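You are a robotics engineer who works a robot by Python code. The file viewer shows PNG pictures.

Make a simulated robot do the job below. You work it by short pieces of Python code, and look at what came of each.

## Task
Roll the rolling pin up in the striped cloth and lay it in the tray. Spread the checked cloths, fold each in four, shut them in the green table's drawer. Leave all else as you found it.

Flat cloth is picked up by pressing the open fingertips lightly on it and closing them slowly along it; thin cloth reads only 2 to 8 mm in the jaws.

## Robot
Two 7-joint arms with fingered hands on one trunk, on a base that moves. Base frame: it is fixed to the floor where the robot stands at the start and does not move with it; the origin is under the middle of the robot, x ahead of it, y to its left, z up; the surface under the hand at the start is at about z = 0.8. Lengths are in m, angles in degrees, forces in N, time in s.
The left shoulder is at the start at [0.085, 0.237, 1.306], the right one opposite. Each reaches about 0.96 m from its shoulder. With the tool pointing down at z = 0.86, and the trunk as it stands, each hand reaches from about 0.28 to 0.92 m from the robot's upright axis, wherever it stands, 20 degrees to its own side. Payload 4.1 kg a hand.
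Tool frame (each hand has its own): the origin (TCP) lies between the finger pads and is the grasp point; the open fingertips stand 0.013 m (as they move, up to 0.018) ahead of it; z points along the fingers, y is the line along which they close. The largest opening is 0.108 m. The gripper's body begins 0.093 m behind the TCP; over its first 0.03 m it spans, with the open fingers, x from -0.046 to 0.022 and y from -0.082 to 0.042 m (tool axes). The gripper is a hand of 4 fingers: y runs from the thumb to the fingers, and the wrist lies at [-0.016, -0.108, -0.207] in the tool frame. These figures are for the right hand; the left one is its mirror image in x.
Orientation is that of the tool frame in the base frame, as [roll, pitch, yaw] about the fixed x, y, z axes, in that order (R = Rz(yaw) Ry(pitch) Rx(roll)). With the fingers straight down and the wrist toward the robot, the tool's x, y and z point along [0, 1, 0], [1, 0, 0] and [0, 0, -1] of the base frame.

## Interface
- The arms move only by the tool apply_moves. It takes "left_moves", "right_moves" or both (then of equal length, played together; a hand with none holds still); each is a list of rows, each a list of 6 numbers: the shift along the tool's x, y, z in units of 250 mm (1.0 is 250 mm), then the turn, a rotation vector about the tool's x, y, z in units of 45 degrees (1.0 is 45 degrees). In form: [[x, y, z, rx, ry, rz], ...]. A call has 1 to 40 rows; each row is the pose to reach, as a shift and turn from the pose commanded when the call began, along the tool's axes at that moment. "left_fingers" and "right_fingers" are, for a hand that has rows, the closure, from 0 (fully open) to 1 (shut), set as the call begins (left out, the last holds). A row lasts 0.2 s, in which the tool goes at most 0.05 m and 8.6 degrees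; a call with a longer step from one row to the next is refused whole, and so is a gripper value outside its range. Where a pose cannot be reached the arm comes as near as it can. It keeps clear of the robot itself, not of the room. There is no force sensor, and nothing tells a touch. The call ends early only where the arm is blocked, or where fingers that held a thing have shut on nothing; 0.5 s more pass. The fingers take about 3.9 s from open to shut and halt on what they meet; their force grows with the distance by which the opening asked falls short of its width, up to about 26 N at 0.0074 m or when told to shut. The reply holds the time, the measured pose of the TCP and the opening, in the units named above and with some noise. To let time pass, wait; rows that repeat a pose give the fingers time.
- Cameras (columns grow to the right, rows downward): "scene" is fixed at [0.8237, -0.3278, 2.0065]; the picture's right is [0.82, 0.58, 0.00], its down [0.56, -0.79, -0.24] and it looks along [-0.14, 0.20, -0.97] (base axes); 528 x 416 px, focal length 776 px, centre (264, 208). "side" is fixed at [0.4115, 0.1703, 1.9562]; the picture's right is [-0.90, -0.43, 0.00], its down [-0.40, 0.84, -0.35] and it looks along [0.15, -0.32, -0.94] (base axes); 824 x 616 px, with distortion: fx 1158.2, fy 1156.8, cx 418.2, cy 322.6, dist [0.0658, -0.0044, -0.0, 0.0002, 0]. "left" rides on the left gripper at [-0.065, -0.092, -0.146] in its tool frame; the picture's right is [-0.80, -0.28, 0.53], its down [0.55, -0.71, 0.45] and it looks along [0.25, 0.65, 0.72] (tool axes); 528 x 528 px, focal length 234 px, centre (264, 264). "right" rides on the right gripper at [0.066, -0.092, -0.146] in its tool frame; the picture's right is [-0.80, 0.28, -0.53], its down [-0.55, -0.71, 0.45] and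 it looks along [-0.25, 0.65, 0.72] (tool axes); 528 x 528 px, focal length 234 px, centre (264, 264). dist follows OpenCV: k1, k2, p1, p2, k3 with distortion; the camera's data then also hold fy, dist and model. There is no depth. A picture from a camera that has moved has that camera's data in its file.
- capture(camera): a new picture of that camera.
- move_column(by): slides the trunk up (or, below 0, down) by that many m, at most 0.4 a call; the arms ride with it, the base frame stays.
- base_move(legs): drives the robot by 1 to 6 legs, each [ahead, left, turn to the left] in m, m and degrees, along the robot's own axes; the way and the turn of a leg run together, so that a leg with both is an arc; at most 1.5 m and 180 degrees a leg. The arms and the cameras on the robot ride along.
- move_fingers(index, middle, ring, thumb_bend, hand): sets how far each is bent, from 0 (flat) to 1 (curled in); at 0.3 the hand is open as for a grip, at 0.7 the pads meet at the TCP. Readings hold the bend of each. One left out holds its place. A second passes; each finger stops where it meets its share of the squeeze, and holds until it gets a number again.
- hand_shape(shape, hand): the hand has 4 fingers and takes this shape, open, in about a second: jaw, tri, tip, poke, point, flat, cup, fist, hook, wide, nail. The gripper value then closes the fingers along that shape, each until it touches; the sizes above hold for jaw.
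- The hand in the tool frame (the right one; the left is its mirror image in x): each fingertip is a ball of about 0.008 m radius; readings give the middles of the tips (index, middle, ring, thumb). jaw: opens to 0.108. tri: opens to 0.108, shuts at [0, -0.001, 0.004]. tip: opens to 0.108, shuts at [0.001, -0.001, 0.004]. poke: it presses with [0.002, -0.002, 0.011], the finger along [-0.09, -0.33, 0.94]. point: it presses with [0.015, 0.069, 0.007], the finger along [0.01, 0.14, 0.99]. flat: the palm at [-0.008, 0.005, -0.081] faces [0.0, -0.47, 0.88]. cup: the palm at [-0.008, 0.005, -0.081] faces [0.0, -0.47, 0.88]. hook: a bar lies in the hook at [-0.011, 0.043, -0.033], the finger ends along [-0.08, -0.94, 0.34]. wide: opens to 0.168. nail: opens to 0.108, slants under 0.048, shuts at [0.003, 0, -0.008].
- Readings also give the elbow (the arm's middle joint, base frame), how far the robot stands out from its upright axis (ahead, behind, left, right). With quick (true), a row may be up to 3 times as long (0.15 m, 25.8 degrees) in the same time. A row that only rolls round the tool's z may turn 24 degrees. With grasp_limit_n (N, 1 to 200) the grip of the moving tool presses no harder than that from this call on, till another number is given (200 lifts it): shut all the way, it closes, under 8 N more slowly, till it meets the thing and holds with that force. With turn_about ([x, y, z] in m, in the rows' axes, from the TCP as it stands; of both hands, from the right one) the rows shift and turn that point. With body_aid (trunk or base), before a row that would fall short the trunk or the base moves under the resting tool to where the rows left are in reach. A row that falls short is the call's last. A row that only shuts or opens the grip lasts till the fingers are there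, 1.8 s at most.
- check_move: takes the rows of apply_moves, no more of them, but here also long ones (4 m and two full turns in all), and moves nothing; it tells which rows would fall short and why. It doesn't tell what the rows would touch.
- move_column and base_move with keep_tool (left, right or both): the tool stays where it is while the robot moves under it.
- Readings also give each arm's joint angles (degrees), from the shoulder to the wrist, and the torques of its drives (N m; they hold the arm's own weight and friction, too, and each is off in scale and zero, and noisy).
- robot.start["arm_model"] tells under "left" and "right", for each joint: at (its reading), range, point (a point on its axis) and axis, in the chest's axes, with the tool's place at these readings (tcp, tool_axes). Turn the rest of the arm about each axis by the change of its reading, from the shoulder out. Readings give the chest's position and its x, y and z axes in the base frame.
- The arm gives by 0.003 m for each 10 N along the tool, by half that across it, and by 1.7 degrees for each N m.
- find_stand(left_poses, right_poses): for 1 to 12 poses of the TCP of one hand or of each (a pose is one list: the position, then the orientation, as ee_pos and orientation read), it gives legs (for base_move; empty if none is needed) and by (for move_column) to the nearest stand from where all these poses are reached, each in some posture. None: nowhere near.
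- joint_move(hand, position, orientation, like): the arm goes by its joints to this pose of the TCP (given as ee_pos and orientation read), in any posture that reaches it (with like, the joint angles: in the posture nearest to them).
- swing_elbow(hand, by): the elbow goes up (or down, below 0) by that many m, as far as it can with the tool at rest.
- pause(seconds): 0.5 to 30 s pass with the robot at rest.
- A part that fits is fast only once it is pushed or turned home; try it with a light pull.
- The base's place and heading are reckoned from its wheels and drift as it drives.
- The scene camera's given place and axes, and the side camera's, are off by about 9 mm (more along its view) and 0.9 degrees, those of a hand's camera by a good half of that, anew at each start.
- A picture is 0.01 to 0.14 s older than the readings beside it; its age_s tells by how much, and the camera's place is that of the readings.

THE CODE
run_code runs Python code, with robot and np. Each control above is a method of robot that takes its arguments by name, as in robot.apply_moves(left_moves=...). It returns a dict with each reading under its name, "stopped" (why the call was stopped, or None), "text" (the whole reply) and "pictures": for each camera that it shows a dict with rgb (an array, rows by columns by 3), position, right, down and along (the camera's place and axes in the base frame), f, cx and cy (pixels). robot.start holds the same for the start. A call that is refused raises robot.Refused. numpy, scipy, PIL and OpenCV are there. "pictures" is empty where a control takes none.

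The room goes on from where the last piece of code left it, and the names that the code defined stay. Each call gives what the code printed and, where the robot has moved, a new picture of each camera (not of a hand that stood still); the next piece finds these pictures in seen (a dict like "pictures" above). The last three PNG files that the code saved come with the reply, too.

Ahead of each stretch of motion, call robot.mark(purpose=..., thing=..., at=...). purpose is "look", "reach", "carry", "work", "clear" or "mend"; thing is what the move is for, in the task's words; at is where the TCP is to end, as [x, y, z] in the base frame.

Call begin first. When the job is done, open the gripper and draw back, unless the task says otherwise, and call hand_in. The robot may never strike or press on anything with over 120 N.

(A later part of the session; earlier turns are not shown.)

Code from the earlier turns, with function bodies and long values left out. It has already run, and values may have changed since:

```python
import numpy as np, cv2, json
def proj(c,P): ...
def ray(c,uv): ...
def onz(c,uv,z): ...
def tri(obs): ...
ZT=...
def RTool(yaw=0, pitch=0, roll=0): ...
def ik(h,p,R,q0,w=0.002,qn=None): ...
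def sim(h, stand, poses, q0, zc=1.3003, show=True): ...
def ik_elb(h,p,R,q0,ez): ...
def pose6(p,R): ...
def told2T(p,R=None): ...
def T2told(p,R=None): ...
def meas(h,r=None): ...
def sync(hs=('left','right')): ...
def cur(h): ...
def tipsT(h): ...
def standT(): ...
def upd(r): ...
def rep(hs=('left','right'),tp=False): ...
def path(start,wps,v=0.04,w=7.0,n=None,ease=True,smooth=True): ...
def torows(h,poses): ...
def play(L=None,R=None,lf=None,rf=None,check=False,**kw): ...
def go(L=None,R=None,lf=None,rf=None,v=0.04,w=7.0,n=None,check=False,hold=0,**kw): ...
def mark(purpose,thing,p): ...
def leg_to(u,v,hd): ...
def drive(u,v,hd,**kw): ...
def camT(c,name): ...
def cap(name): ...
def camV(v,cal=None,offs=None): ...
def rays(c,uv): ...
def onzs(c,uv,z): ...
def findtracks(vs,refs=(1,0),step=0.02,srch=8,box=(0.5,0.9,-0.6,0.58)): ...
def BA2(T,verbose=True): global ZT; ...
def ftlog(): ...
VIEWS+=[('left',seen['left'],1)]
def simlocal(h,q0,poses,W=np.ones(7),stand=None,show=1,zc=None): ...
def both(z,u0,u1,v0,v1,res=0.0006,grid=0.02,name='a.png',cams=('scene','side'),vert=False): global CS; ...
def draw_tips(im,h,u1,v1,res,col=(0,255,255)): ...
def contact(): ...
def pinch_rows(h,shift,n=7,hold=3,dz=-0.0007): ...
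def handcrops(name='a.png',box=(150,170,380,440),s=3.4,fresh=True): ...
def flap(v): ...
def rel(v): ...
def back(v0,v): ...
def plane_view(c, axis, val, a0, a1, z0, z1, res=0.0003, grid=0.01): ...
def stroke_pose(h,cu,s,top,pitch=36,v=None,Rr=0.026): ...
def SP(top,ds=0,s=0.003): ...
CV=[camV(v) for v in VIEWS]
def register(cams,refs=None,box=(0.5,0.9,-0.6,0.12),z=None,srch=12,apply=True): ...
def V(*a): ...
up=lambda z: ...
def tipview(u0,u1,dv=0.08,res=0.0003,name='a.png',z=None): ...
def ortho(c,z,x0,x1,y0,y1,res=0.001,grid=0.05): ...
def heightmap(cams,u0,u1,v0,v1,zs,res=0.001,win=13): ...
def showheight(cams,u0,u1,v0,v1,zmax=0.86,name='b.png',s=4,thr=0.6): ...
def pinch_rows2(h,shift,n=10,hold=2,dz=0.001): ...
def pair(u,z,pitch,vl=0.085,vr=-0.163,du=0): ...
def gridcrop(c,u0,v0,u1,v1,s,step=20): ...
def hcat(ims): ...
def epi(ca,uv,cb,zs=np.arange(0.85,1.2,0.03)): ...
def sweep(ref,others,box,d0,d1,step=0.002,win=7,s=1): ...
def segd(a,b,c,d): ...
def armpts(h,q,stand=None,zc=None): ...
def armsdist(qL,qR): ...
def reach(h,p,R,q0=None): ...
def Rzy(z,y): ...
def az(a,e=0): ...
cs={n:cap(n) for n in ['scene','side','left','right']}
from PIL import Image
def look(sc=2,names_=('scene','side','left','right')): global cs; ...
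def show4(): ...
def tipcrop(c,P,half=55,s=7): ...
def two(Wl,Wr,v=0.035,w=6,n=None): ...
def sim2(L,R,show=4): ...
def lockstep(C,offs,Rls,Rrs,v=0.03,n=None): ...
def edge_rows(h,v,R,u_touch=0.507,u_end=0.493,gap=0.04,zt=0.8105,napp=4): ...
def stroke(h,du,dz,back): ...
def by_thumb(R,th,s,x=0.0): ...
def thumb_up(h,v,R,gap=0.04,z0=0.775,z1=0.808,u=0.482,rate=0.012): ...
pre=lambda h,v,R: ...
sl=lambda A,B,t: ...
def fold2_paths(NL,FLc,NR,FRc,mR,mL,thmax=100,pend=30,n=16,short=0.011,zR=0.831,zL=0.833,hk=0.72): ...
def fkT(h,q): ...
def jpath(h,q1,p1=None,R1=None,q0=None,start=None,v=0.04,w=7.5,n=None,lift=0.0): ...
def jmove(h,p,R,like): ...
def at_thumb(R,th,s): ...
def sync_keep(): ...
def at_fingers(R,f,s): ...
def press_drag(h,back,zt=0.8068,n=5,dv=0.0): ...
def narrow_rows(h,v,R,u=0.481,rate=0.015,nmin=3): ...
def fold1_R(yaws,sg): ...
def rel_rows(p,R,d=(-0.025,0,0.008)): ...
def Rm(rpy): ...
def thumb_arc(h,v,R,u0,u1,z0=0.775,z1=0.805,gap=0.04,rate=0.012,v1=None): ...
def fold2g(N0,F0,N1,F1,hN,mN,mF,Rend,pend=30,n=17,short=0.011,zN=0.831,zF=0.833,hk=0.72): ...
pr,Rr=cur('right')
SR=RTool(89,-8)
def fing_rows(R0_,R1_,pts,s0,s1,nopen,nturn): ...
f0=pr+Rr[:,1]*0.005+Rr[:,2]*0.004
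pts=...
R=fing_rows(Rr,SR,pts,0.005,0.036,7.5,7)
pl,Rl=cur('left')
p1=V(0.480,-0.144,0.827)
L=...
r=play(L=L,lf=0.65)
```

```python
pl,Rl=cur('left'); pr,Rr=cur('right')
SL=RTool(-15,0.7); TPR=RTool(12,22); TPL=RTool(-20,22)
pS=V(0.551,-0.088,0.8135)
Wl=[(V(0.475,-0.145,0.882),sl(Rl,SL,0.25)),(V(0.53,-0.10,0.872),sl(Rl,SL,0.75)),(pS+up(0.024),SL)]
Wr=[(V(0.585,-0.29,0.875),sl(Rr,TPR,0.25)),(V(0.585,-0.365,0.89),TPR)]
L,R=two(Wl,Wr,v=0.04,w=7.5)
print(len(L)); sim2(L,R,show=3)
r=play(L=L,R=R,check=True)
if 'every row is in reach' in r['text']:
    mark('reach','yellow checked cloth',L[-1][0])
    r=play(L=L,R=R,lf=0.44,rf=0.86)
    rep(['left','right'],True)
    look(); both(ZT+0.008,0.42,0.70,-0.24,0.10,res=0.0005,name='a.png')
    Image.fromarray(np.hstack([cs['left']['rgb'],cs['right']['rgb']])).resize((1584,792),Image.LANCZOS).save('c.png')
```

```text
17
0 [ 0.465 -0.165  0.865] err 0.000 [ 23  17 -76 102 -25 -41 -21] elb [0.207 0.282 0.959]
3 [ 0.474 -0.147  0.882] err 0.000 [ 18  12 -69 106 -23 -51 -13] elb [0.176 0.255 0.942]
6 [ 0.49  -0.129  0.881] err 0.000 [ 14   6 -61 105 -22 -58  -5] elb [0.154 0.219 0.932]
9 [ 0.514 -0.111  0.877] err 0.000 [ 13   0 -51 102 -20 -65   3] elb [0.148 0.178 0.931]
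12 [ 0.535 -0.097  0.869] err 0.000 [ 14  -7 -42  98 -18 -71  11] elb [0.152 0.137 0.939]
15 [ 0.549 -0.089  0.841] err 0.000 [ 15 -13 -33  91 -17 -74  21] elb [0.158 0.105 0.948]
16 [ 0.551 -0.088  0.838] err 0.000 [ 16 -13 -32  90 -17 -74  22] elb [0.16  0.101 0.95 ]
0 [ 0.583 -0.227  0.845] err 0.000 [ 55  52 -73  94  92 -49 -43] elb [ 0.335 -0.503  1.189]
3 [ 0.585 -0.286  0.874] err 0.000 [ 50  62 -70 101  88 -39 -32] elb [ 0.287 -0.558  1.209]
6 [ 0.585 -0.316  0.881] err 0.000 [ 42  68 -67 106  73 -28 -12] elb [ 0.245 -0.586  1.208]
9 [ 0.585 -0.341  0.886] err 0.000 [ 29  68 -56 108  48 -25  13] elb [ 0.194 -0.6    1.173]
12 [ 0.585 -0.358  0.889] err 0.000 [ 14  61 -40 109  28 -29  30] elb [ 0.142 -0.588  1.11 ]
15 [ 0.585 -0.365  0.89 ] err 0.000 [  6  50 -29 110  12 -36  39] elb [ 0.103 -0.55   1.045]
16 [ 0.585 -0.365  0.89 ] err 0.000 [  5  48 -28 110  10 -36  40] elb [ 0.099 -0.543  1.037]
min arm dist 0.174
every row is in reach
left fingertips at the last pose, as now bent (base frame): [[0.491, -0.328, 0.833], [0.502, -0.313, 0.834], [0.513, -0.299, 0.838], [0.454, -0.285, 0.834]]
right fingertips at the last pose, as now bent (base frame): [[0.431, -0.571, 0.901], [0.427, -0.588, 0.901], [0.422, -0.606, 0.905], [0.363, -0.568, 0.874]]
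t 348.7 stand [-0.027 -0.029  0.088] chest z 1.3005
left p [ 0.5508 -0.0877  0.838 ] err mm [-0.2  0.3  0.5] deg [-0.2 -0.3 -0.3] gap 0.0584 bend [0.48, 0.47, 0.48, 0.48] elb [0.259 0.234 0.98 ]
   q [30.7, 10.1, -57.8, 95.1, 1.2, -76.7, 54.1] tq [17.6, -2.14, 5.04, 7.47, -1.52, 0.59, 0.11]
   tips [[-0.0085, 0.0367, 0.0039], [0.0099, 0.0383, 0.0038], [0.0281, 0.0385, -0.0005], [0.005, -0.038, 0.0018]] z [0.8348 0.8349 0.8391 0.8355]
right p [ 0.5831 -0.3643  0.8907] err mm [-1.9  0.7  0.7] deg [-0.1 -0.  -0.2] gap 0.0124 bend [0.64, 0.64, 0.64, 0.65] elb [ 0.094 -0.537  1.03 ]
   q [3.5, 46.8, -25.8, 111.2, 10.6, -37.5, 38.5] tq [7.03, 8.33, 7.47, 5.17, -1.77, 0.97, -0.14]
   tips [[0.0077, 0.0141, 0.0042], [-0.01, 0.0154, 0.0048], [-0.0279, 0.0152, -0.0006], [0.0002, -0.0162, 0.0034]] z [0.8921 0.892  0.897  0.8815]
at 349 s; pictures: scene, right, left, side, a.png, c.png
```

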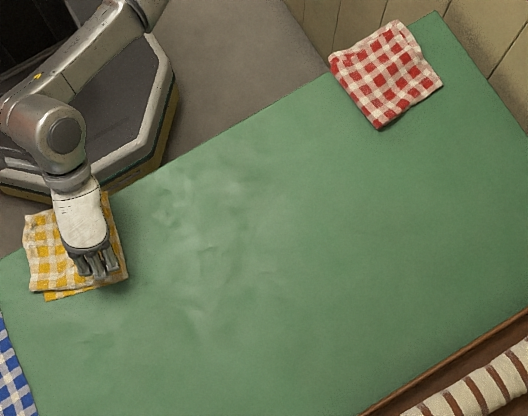

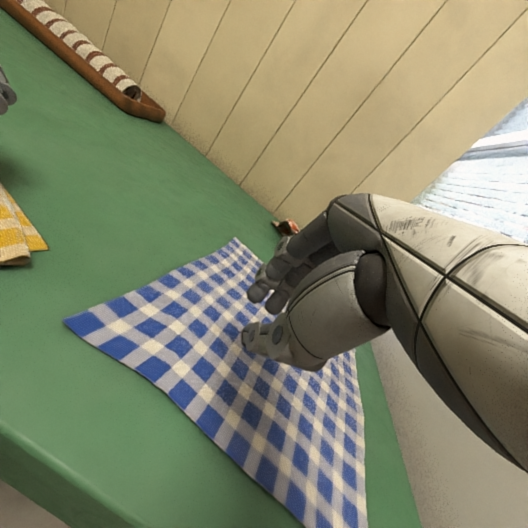

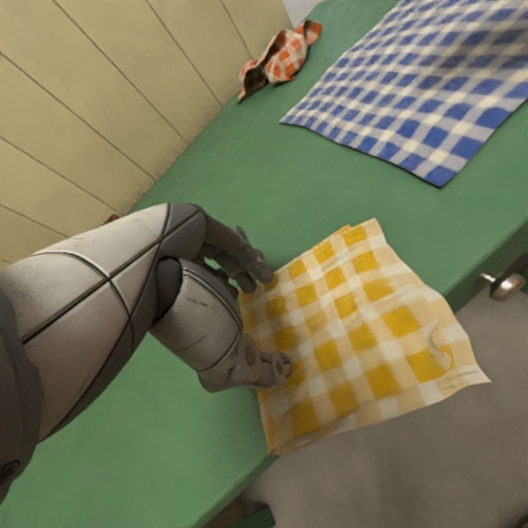

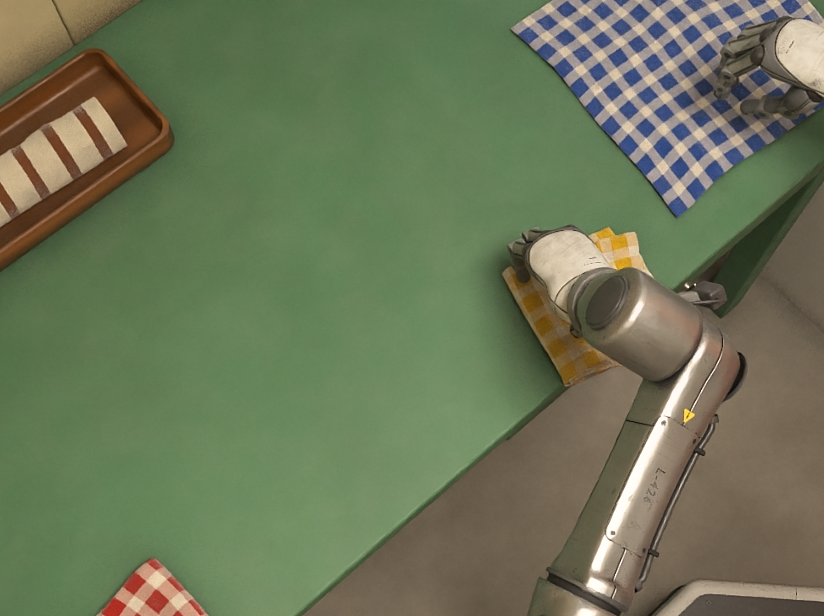

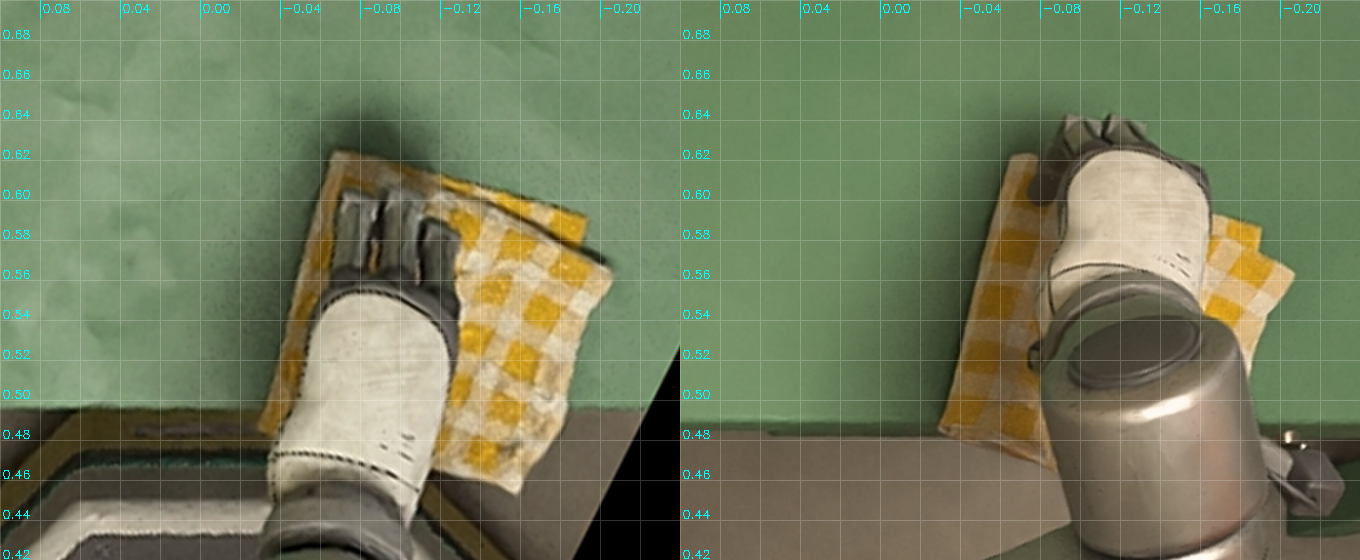

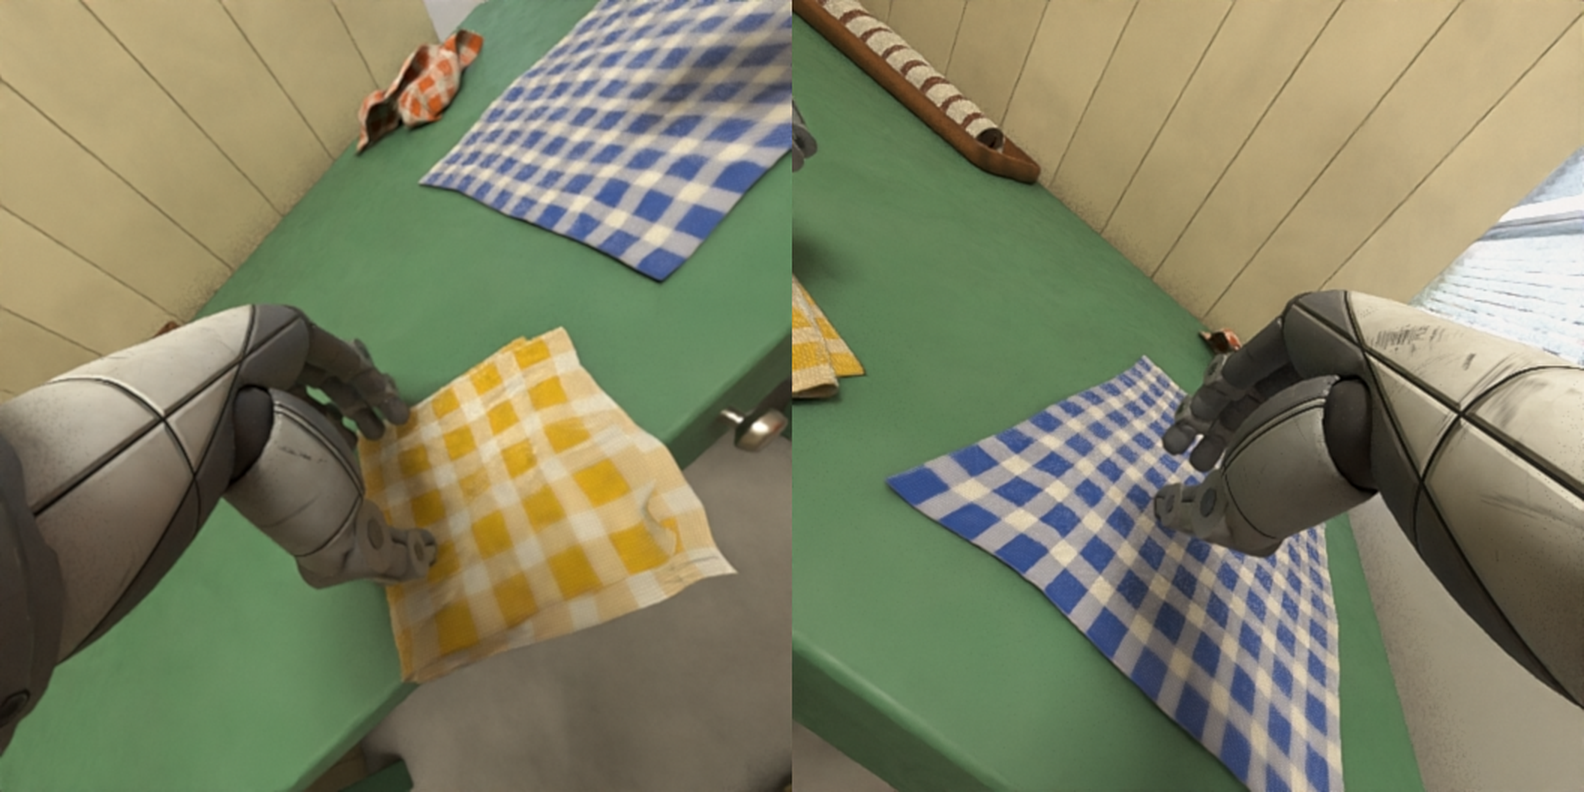

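```python
c=cap('left')
Image.fromarray(c['rgb'][270:430,370:510]).resize((980,1120),Image.LANCZOS).save('b.png')
Image.fromarray(ortho(c,0.812,0.42,0.64,-0.24,-0.01,0.00025,0.02)).save('a.png')
```

```text
at 349 s; pictures: b.png, a.png
```

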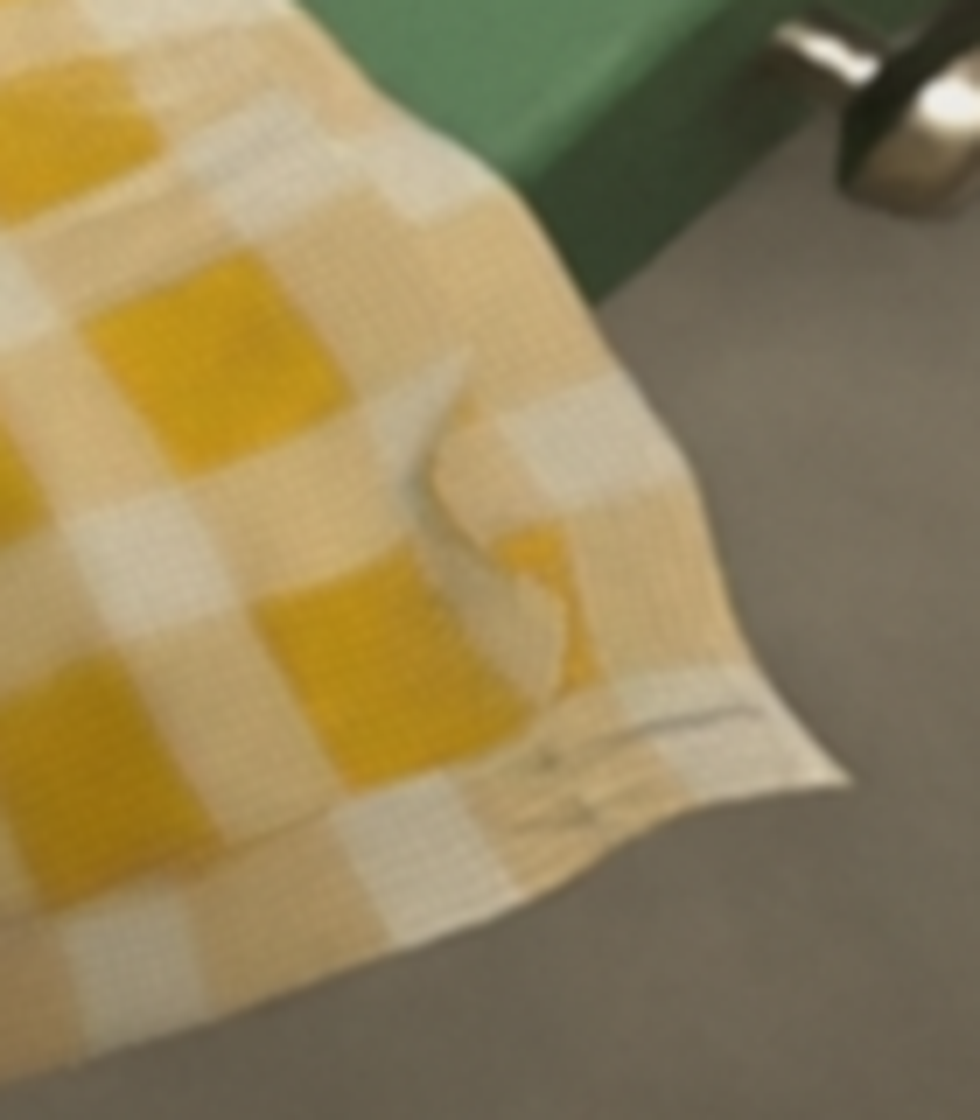

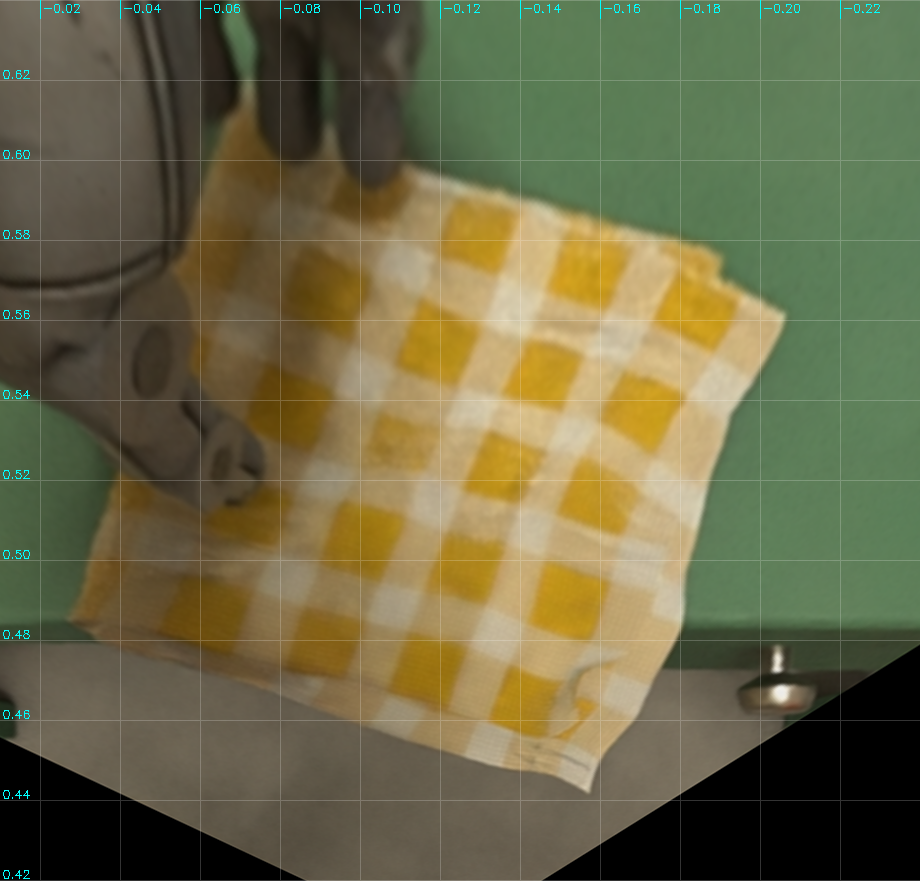

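```python
SE=RTool(1,0.7); pE=V(0.544,0.325,0.8135)
La=path(cur('left'),[(pS,SL)],n=3)+[(pS,SL)]
Lb=path((pS,SL),[(V(0.553,0.02,0.8135),sl(SL,SE,0.6)),(V(0.548,0.15,0.8135),SE),(pE,SE)],v=0.03)
L=La+Lb
print(len(L)); sim2(L,None,show=4)
r=play(L=L,check=True)
if 'every row is in reach' in r['text']:
    mark('carry','yellow checked cloth',L[-1][0])
    r=play(L=L)
    rep(['left'],True)
    look(); both(ZT+0.008,0.42,0.70,0.16,0.58,res=0.0006,name='a.png')
```

```text
20
0 [ 0.551 -0.088  0.83 ] err 0.000 [ 31  10 -58  93   1 -76  54] elb [0.258 0.23  0.98 ]
4 [ 0.552 -0.073  0.814] err 0.000 [ 29  11 -58  93   0 -74  55] elb [0.25  0.24  0.976]
8 [0.553 0.04  0.814] err 0.000 [ 23  21 -52 101   0 -76  57] elb [0.217 0.31  0.971]
12 [0.548 0.152 0.814] err 0.000 [ 17  31 -45 107   3 -73  57] elb [0.179 0.382 0.984]
16 [0.545 0.265 0.814] err 0.000 [ 12  43 -39 109  12 -63  53] elb [0.143 0.453 1.02 ]
19 [0.544 0.325 0.814] err 0.000 [ 10  49 -36 107  17 -57  50] elb [0.127 0.484 1.044]
min arm dist 0.287
every row is in reach
left fingertips at the last pose, as now bent (base frame): [[0.663, 0.055, 0.809], [0.671, 0.073, 0.809], [0.678, 0.089, 0.813], [0.598, 0.096, 0.81]]
t 353.2 stand [-0.027 -0.029  0.088] chest z 1.3012
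left p [0.5454 0.3268 0.8145] err mm [1.4 1.8 1. ] deg [-0.2 -0.2 -0. ] gap 0.0598 bend [0.48, 0.48, 0.48, 0.48] elb [0.125 0.484 1.043]
   q [9.6, 48.8, -35.1, 107.0, 17.1, -56.6, 49.1] tq [10.54, 11.58, 6.94, 4.69, -1.18, 0.41, 0.19]
   tips [[-0.0085, 0.0367, 0.0039], [0.0099, 0.0383, 0.0038], [0.0268, 0.0377, -0.0004], [0.005, -0.038, 0.0018]] z [0.8112 0.8113 0.8154 0.8121]
at 353 s; pictures: scene, left, side, a.png
```

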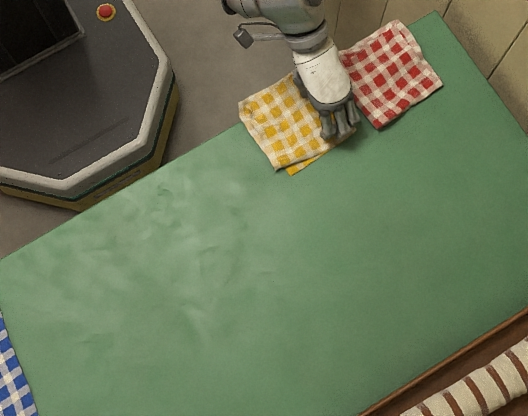

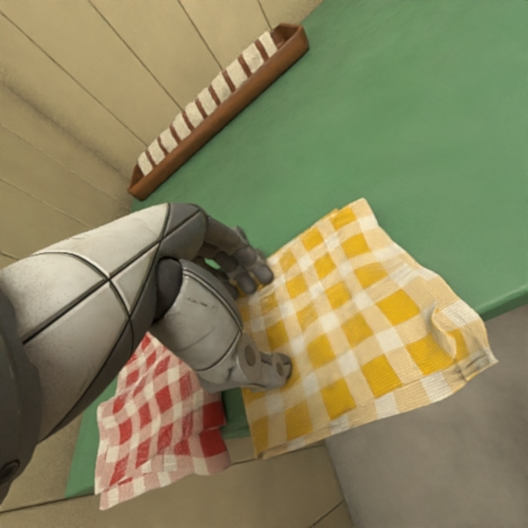

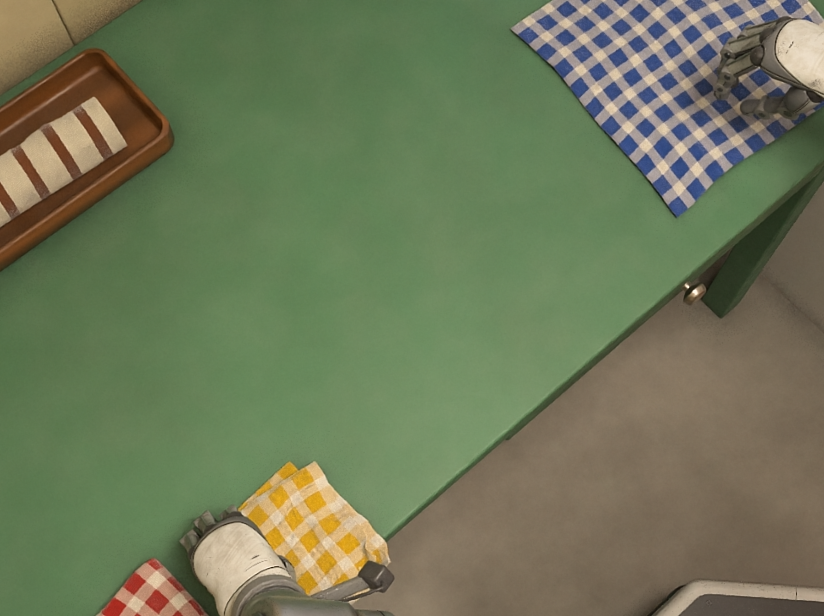

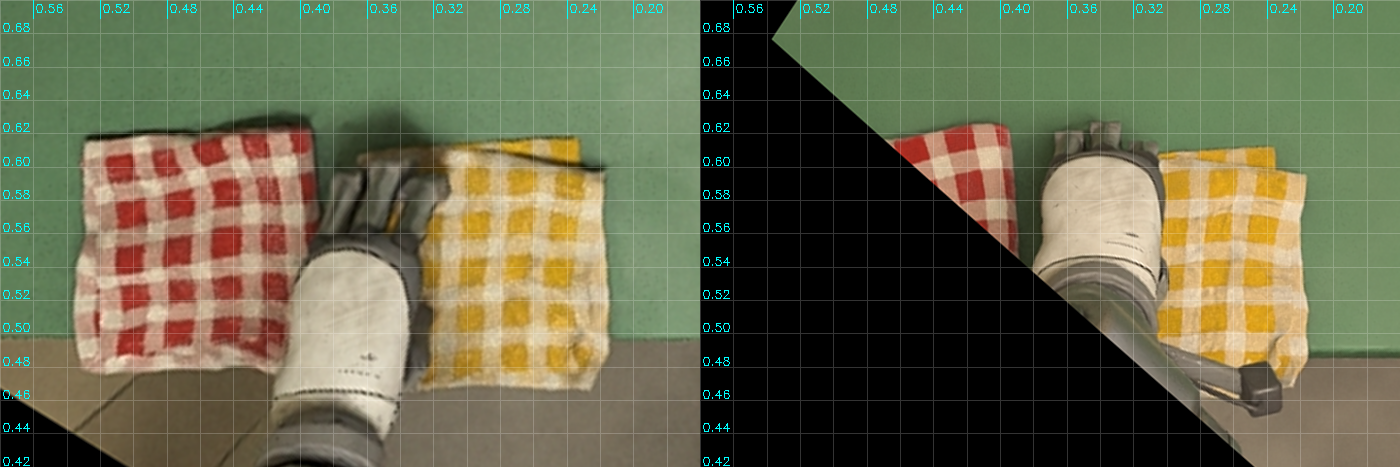

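```python
pl,Rl=cur('left')
L=path(cur('left'),[(pl+V(0,-0.004,0.025),Rl),(V(0.56,0.20,0.885),sl(Rl,TPL,0.35)),(V(0.59,-0.095,0.875),TPL)],v=0.045)
print(len(L)); sim2(L,None,show=4)
r=play(L=L,check=True)
if 'every row is in reach' in r['text']:
    mark('reach','blue checked cloth',V(0.59,-0.28,0.875))
    r=play(L=L,lf=0.86)
    r=drive(-0.027,-0.21,0); print(r['stopped'])
    rep(['left','right'],True)
    look()
    Image.fromarray(np.hstack([ortho(cs[k],ZT,0.46,0.90,-0.66,-0.20,0.0008,0.02) for k in ['side','left','right']])).save('a.png')
    Image.fromarray(tipcrop(cs['side'],tipsT('left'))).save('b.png')
```

```text
12
0 [0.544 0.322 0.837] err 0.000 [ 10  50 -35 110  18 -60  50] elb [0.13  0.489 1.051]
4 [0.564 0.166 0.885] err 0.000 [ 17  38 -42 116   5 -66  51] elb [0.175 0.424 1.01 ]
8 [ 0.582 -0.004  0.882] err 0.000 [ 23  21 -52 105 -10 -62  53] elb [0.217 0.313 0.972]
11 [ 0.59  -0.095  0.875] err 0.000 [ 26  12 -56  94 -17 -57  56] elb [0.233 0.248 0.967]
min arm dist 0.282
every row is in reach
left fingertips at the last pose, as now bent (base frame): [[0.528, -0.357, 0.885], [0.541, -0.344, 0.886], [0.552, -0.33, 0.89], [0.486, -0.299, 0.859]]
STOPPED: stopped in leg 1: the robot was blocked (the scanner: something stands in an arm's way); the commanded pose is now the measured one
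stopped in leg 1: the robot was blocked (the scanner: something stands in an arm's way); the commanded pose is now the measured one
t 361.2 stand [-0.031 -0.138  0.788] chest z 1.301
left p [ 0.5903 -0.2024  0.8753] err mm [0. 0. 0.] deg [0. 0. 0.] gap 0.0163 bend [0.65, 0.65, 0.64, 0.64] elb [0.232 0.141 0.967]
   q [26.1, 11.9, -56.5, 94.8, -17.3, -57.2, 55.6] tq [16.99, -2.58, 4.64, 7.84, -1.46, 0.74, 0.12]
   tips [[-0.0093, 0.0147, 0.0043], [0.0107, 0.0154, 0.0039], [0.0265, 0.0157, 0.0], [0.0004, -0.0155, 0.0034]] z [0.8768 0.8774 0.8812 0.8664]
right p [ 0.5837 -0.4724  0.8908] err mm [0. 0. 0.] deg [0. 0. 0.] gap 0.0124 bend [0.64, 0.64, 0.64, 0.65] elb [ 0.095 -0.645  1.031]
   q [3.6, 46.8, -25.8, 111.1, 10.6, -37.4, 38.4] tq [7.33, 8.55, 7.27, 5.19, -1.69, 0.96, -0.08]
   tips [[0.0077, 0.0141, 0.0042], [-0.01, 0.0154, 0.0048], [-0.0279, 0.0152, -0.0006], [0.0002, -0.0162, 0.0034]] z [0.8922 0.8921 0.8971 0.8816]
at 361 s; pictures: scene, right, left, side, a.png, b.png
```

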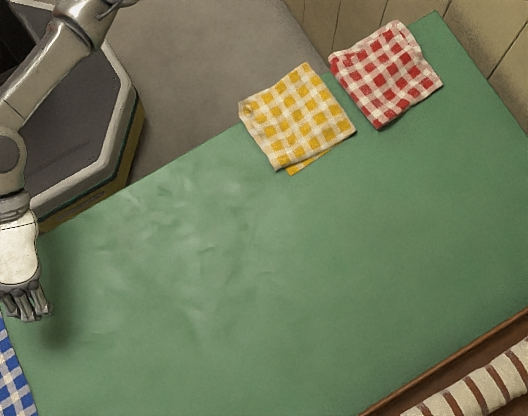

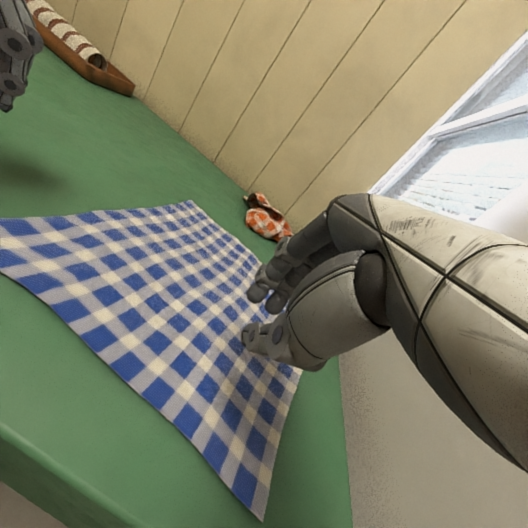

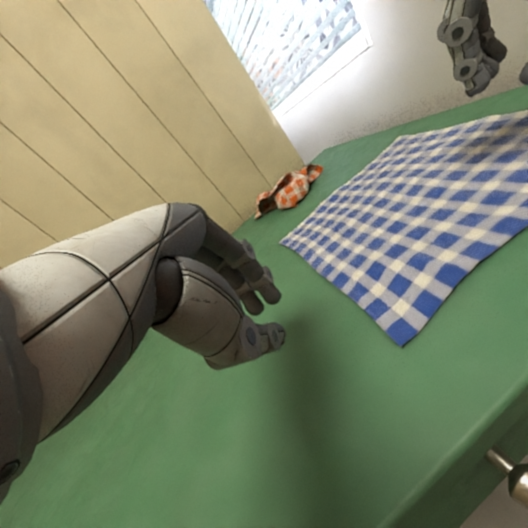

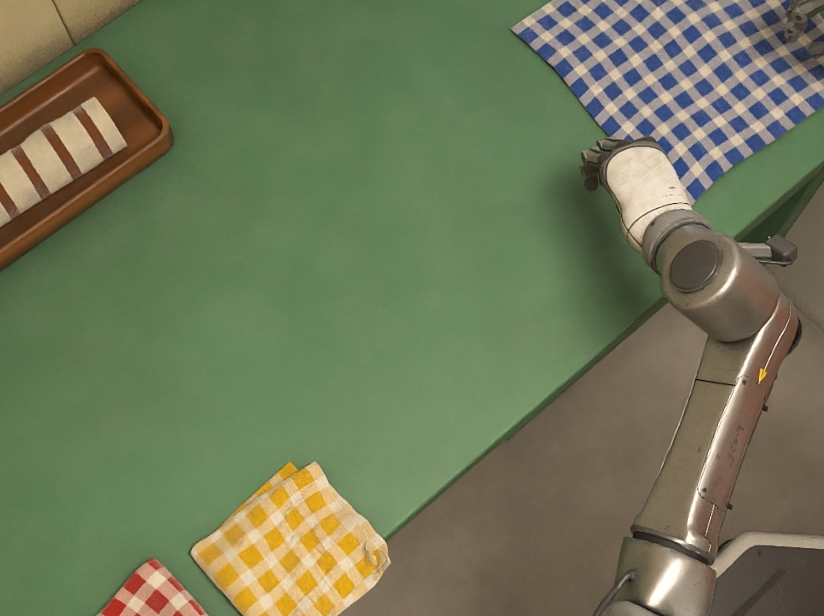

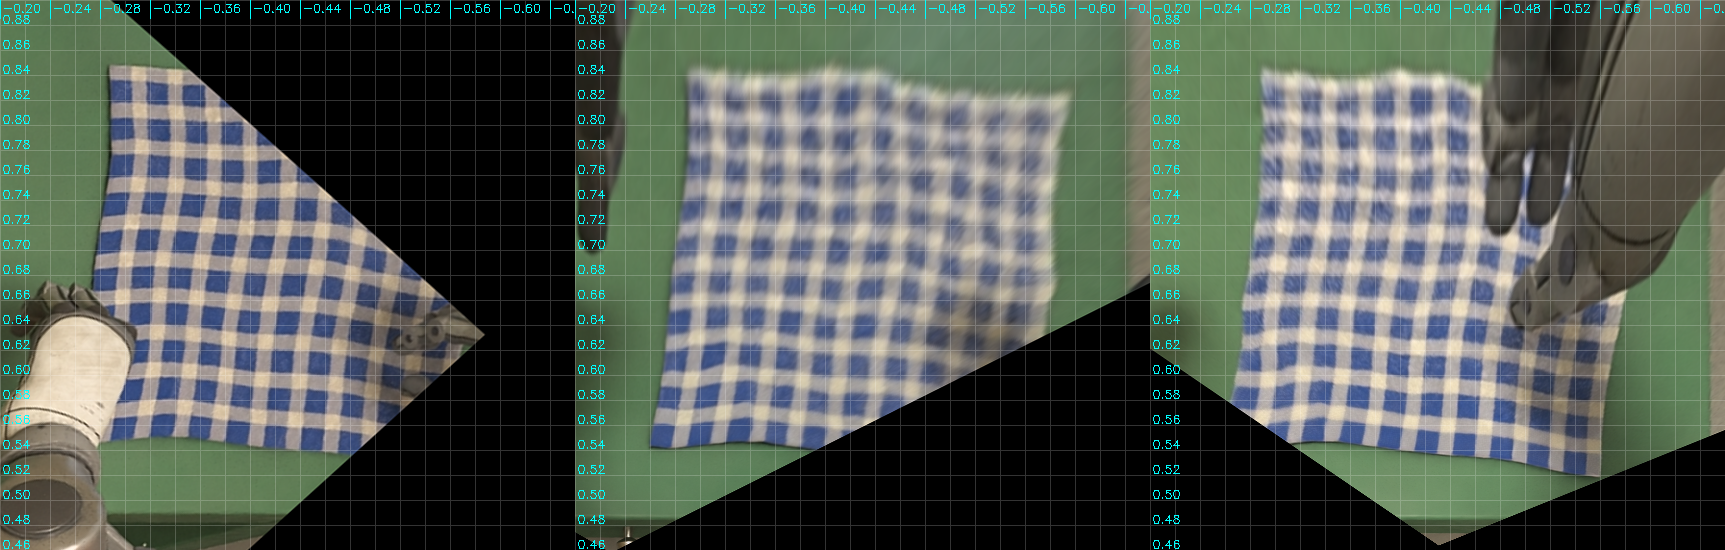

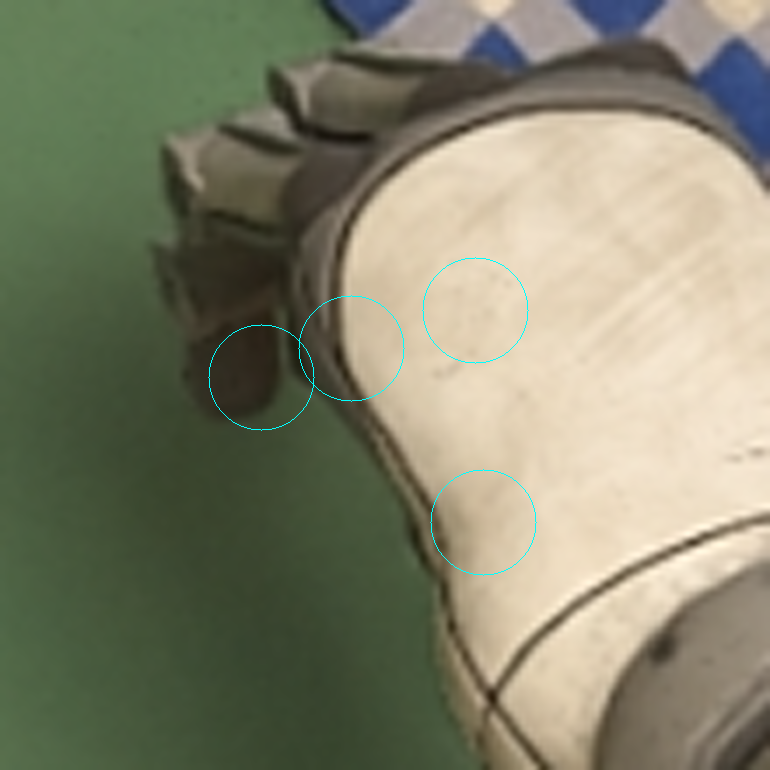

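```python
print(r['text'][:1500])
print(type(VIEWS),len(VIEWS))
def allviews():
    out=[]
    for k,v in list(globals().items()):
        if isinstance(v,dict):
            if 'rgb' in v and 'position' in v: out.append((k,v))
            else:
                for k2,v2 in v.items():
                    if isinstance(v2,dict) and 'rgb' in v2: out.append((k+'.'+str(k2),v2))
        elif isinstance(v,list):
            for i,v2 in enumerate(v):
                if isinstance(v2,dict) and 'rgb' in v2: out.append((k+'.'+str(i),v2))
                elif isinstance(v2,tuple):
                    for v3 in v2:
                        if isinstance(v3,dict) and 'rgb' in v3: out.append((k+'.'+str(i),v3))
    return out
AV=allviews(); print(len(AV))
for k,c in AV:
    H_,W_=c['rgb'].shape[:2]; hit=[]
    for P in [(0.1,-0.8,1.0),(0.1,-0.85,0.0),(0.3,-0.8,0.9),(0.3,-0.85,0)]:
        uv,d=proj(c,V(*P))
        if d>0 and 0<uv[0]<W_ and 0<uv[1]<H_: hit.append((P,np.round(uv)))
    if hit: print(k,hit)
```

```text
t: 361.2
left_ee_pos: [0.4655, -0.425, 0.8753]
left_orientation: [158.1, -0.1, 46.6]
left_finger_gap: 0.0163
left_shape: jaw
left_bend: [0.65, 0.65, 0.64, 0.64]
left_fingertips: [[-0.0093, 0.0147, 0.0043], [0.0107, 0.0154, 0.0039], [0.0265, 0.0157, 0.0], [0.0004, -0.0155, 0.0034]]
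left_joint angles: [26.1, 11.9, -56.5, 94.8, -17.3, -57.2, 55.6]
left_joint torques: [16.99, -2.58, 4.64, 7.84, -1.46, 0.74, 0.12]
left_elbow: [0.2719, 0.032, 0.967]
right_ee_pos: [0.3531, -0.6706, 0.8908]
right_orientation: [158.0, 0.1, 78.7]
right_finger_gap: 0.0124
right_shape: jaw
right_bend: [0.64, 0.64, 0.64, 0.65]
right_fingertips: [[0.0077, 0.0141, 0.0042], [-0.01, 0.0154, 0.0048], [-0.0279, 0.0152, -0.0006], [0.0002, -0.0162, 0.0034]]
right_joint angles: [3.6, 46.8, -25.8, 111.1, 10.6, -37.4, 38.4]
right_joint torques: [7.33, 8.55, 7.27, 5.19, -1.69, 0.96, -0.08]
right_elbow: [-0.164, -0.637, 1.031]
trunk travel left (down, up): [-0.807, 0.133]
robot x, y, heading: [-0.0805, -0.1214, -22.4]
stands out: [0.67, 0.29, 0.35, 0.59]
chest position: [-0.0761, -0.1234, 1.301]
chest axes: [[0.9209, -0.3899, -0.0015], [0.3899, 0.9209, 0.0007], [0.0011, -0.0012, 1.0]]
stopped in leg 1: the robot was blocked (the scanner: something stands in an arm's way); the commanded pose is now the measured one
<class 'list'> 7
52
seen.right [((0.3, -0.8, 0.9), array([406., 412.]))]
seen.side [((0.1, -0.85, 0.0), array([817., 298.])), ((0.3, -0.85, 0), array([712., 255.]))]
v [((0.1, -0.85, 0.0), array([817., 298.])), ((0.3, -0.85, 0), array([712., 255.]))]
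P0.right [((0.3, -0.85, 0), array([224., 484.]))]
P0.side [((0.1, -0.85, 0.0), array([817., 298.])), ((0.3, -0.85, 0), array([712., 255.]))]
sd [((0.1, -0.85, 0.0), array([817., 298.])), ((0.3, -0.85, 0), array([712., 255.]))]
rc [((0.3, -0.85, 0), array([224., 484.]))]
VIEWS.1 [((0.1, -0.85, 0.0), array([817., 298.])), ((0.3, -0.85, 0), array([712., 255.]))]
VIEWS.3 [((0.3, -0.85, 0), array([224., 484.]))]
VIEWS.5 [((0.3, -0.85, 0), array([216., 480.]))]
VIEWS.6 [((0.1, -0.85, 0.0), array([344., 201.])), ((0.3, -0.8, 0.9), array([218.,  49.])), ((0.3, -0.85, 0), array([322., 228.]))]
CV.6 [((0.1, -0.85, 0.0), array([390., 156.])), ((0.3, -0.85, 0), array([358., 179.]))]
at 361 s; pictures: none, as the robot has not moved
```

```python
def grid_on(c,pts):
    im=c['rgb'].copy()
    for P in pts:
        uv,d=proj(c,V(*P))
        if d>0 and -20<uv[0]<900 and -20<uv[1]<700:
            cv2.circle(im,(int(uv[0]),int(uv[1])),3,(255,0,255),1); cv2.putText(im,'%.1f,%.1f'%P[:2],(int(uv[0])+3,int(uv[1])),0,0.3,(0,255,255),1)
    return im
print([ (k,c['rgb'].shape) for k,c in AV if c['rgb'].shape[0]==528])
c6=VIEWS[6] if isinstance(VIEWS[6],dict) else [x for x in VIEWS[6] if isinstance(x,dict)][0]
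print(c6['position'],c6['along'])
Image.fromarray(np.hstack([c6['rgb'],robot.start['pictures']['right']['rgb'],robot.start['pictures']['left']['rgb']])).resize((2112,704),Image.LANCZOS).save('a.png')
```

```text
[('seen.right', (528, 528, 3)), ('seen.left', (528, 528, 3)), ('P0.right', (528, 528, 3)), ('P0.left', (528, 528, 3)), ('rc', (528, 528, 3)), ('lc', (528, 528, 3)), ('c', (528, 528, 3)), ('CT0.left', (528, 528, 3)), ('CT0.right', (528, 528, 3)), ('VIEWS.2', (528, 528, 3)), ('VIEWS.3', (528, 528, 3)), ('VIEWS.4', (528, 528, 3)), ('VIEWS.5', (528, 528, 3)), ('VIEWS.6', (528, 528, 3)), ('CV.2', (528, 528, 3)), ('CV.3', (528, 528, 3)), ('CV.4', (528, 528, 3)), ('CV.5', (528, 528, 3)), ('CV.6', (528, 528, 3)), ('cl', (528, 528, 3)), ('cr', (528, 528, 3)), ('cs.left', (528, 528, 3)), ('cs.right', (528, 528, 3)), ('DRV.left', (528, 528, 3)), ('DRV.right', (528, 528, 3)), ('REF2.left', (528, 528, 3)), ('REF2.right', (528, 528, 3))]
[ 0.6917 -0.0401  1.0302] [-0.025  -0.6933 -0.7202]
at 361 s; pictures: none, as the robot has not moved
```

```python
Image.fromarray(c6['rgb']).resize((1056,1056),Image.LANCZOS).save('a.png')
Image.fromarray(CV[6]['rgb']).resize((1056,1056),Image.LANCZOS).save('b.png')
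Image.fromarray(robot.start['pictures']['right']['rgb']).resize((1056,1056),Image.LANCZOS).save('c.png')
```

```text
at 361 s; pictures: a.png, b.png, c.png
```

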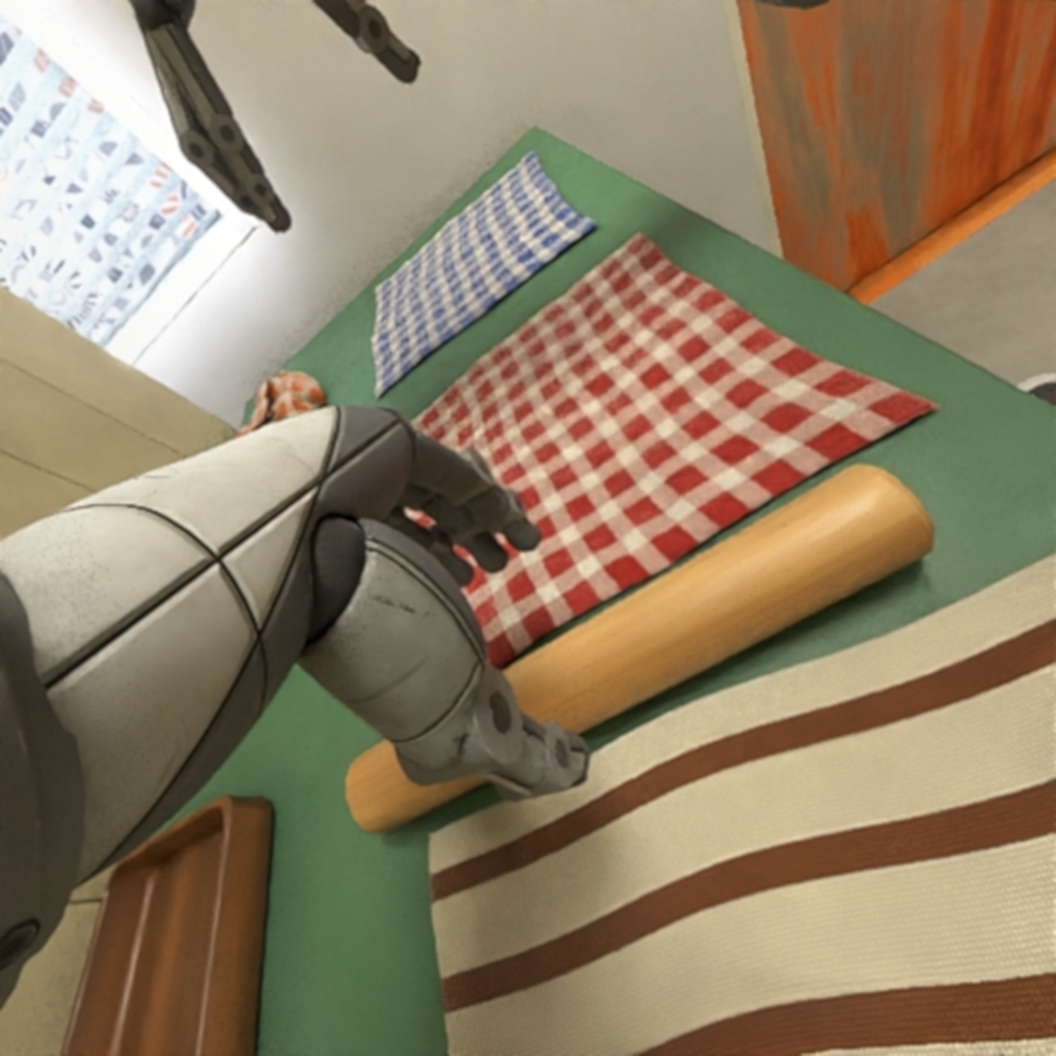

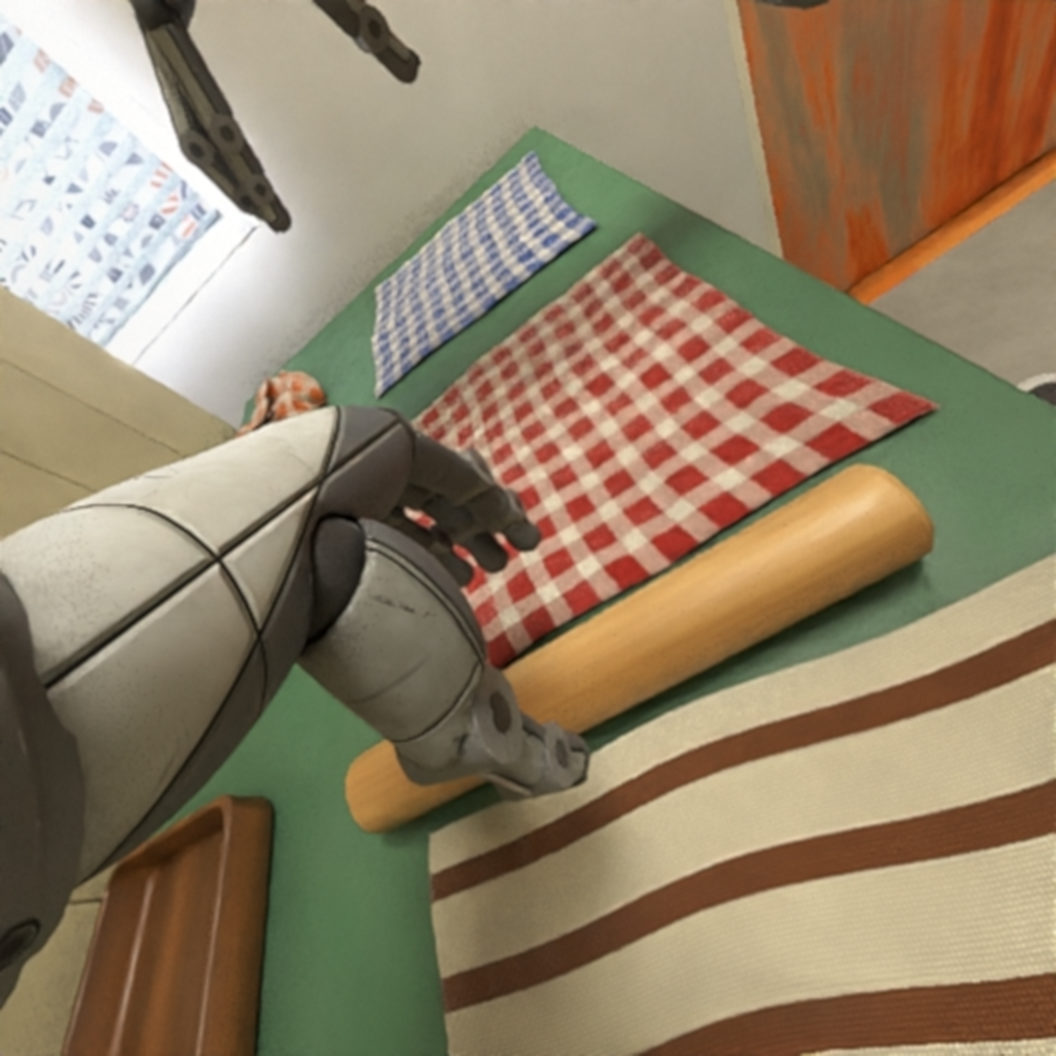

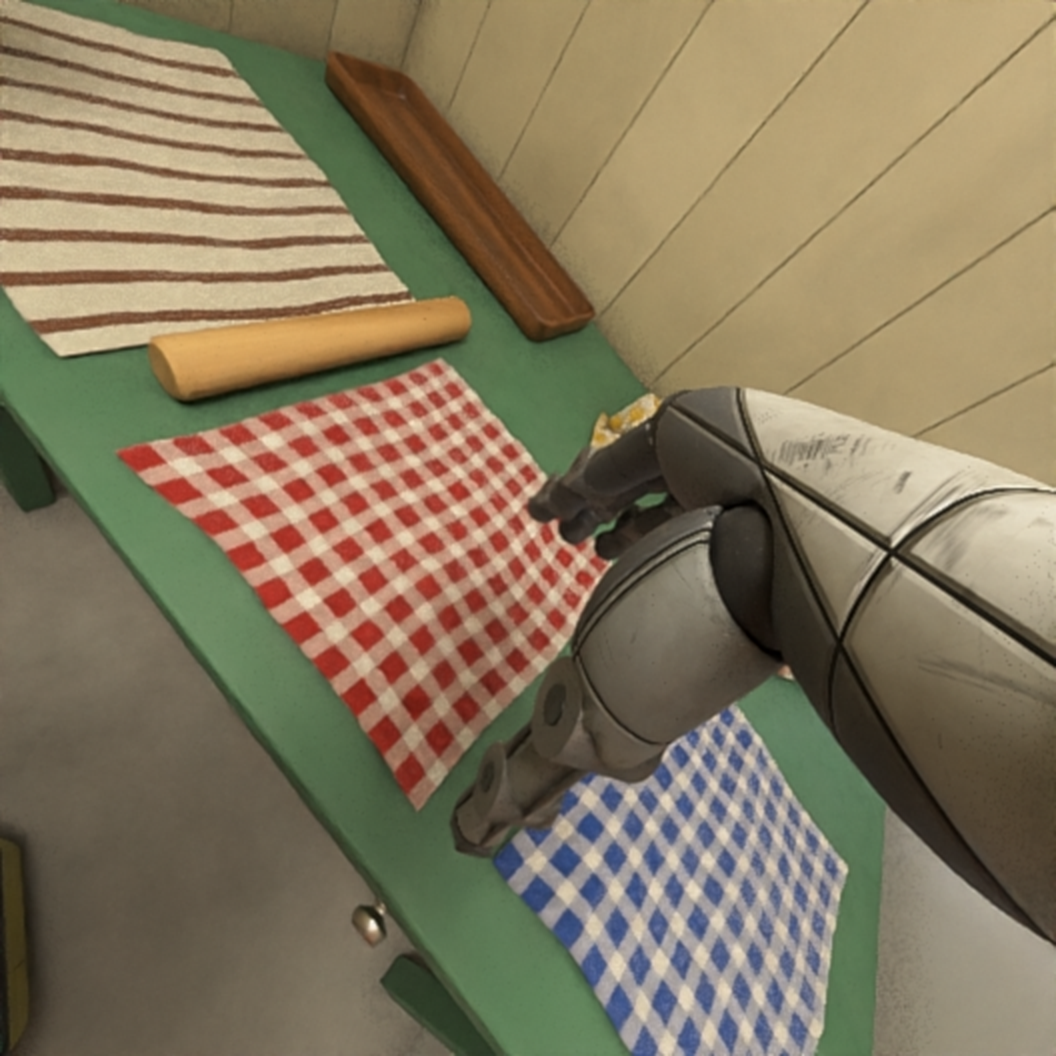

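```python
for p_ in [(432,152),(527,87)]: print('door sill',onz(c6,p_,0))
c=cap('side')
Image.fromarray(gridcrop(c,700,150,824,400,4,20)).save('a.png')
for p_ in [(760,250),(790,290),(823,330)]: print(onz(c,p_,0))
# corner of back wall and right wall
for c_,p_ in [(cs['left'],(300,165)),(cs['left'],(215,5)),(cs['right'],(370,190)),(cs['right'],(525,45))]:
    d=ray(c_,p_); o=c_['position']; print(o+d*(1.175-o[0])/d[0])
```

```text
door sill [-0.2896 -0.6087  0.    ]
door sill [-0.6919 -0.4378  0.    ]
[ 0.5649 -0.7284  0.    ]
[ 0.4749 -0.7102  0.    ]
[ 0.384  -0.6963  0.    ]
[ 1.175  -0.5623  0.81  ]
[ 1.175  -0.597   1.2463]
[ 1.175  -0.5795  1.0294]
[ 1.175  -0.5971  1.4205]
at 361 s; pictures: a.png
```

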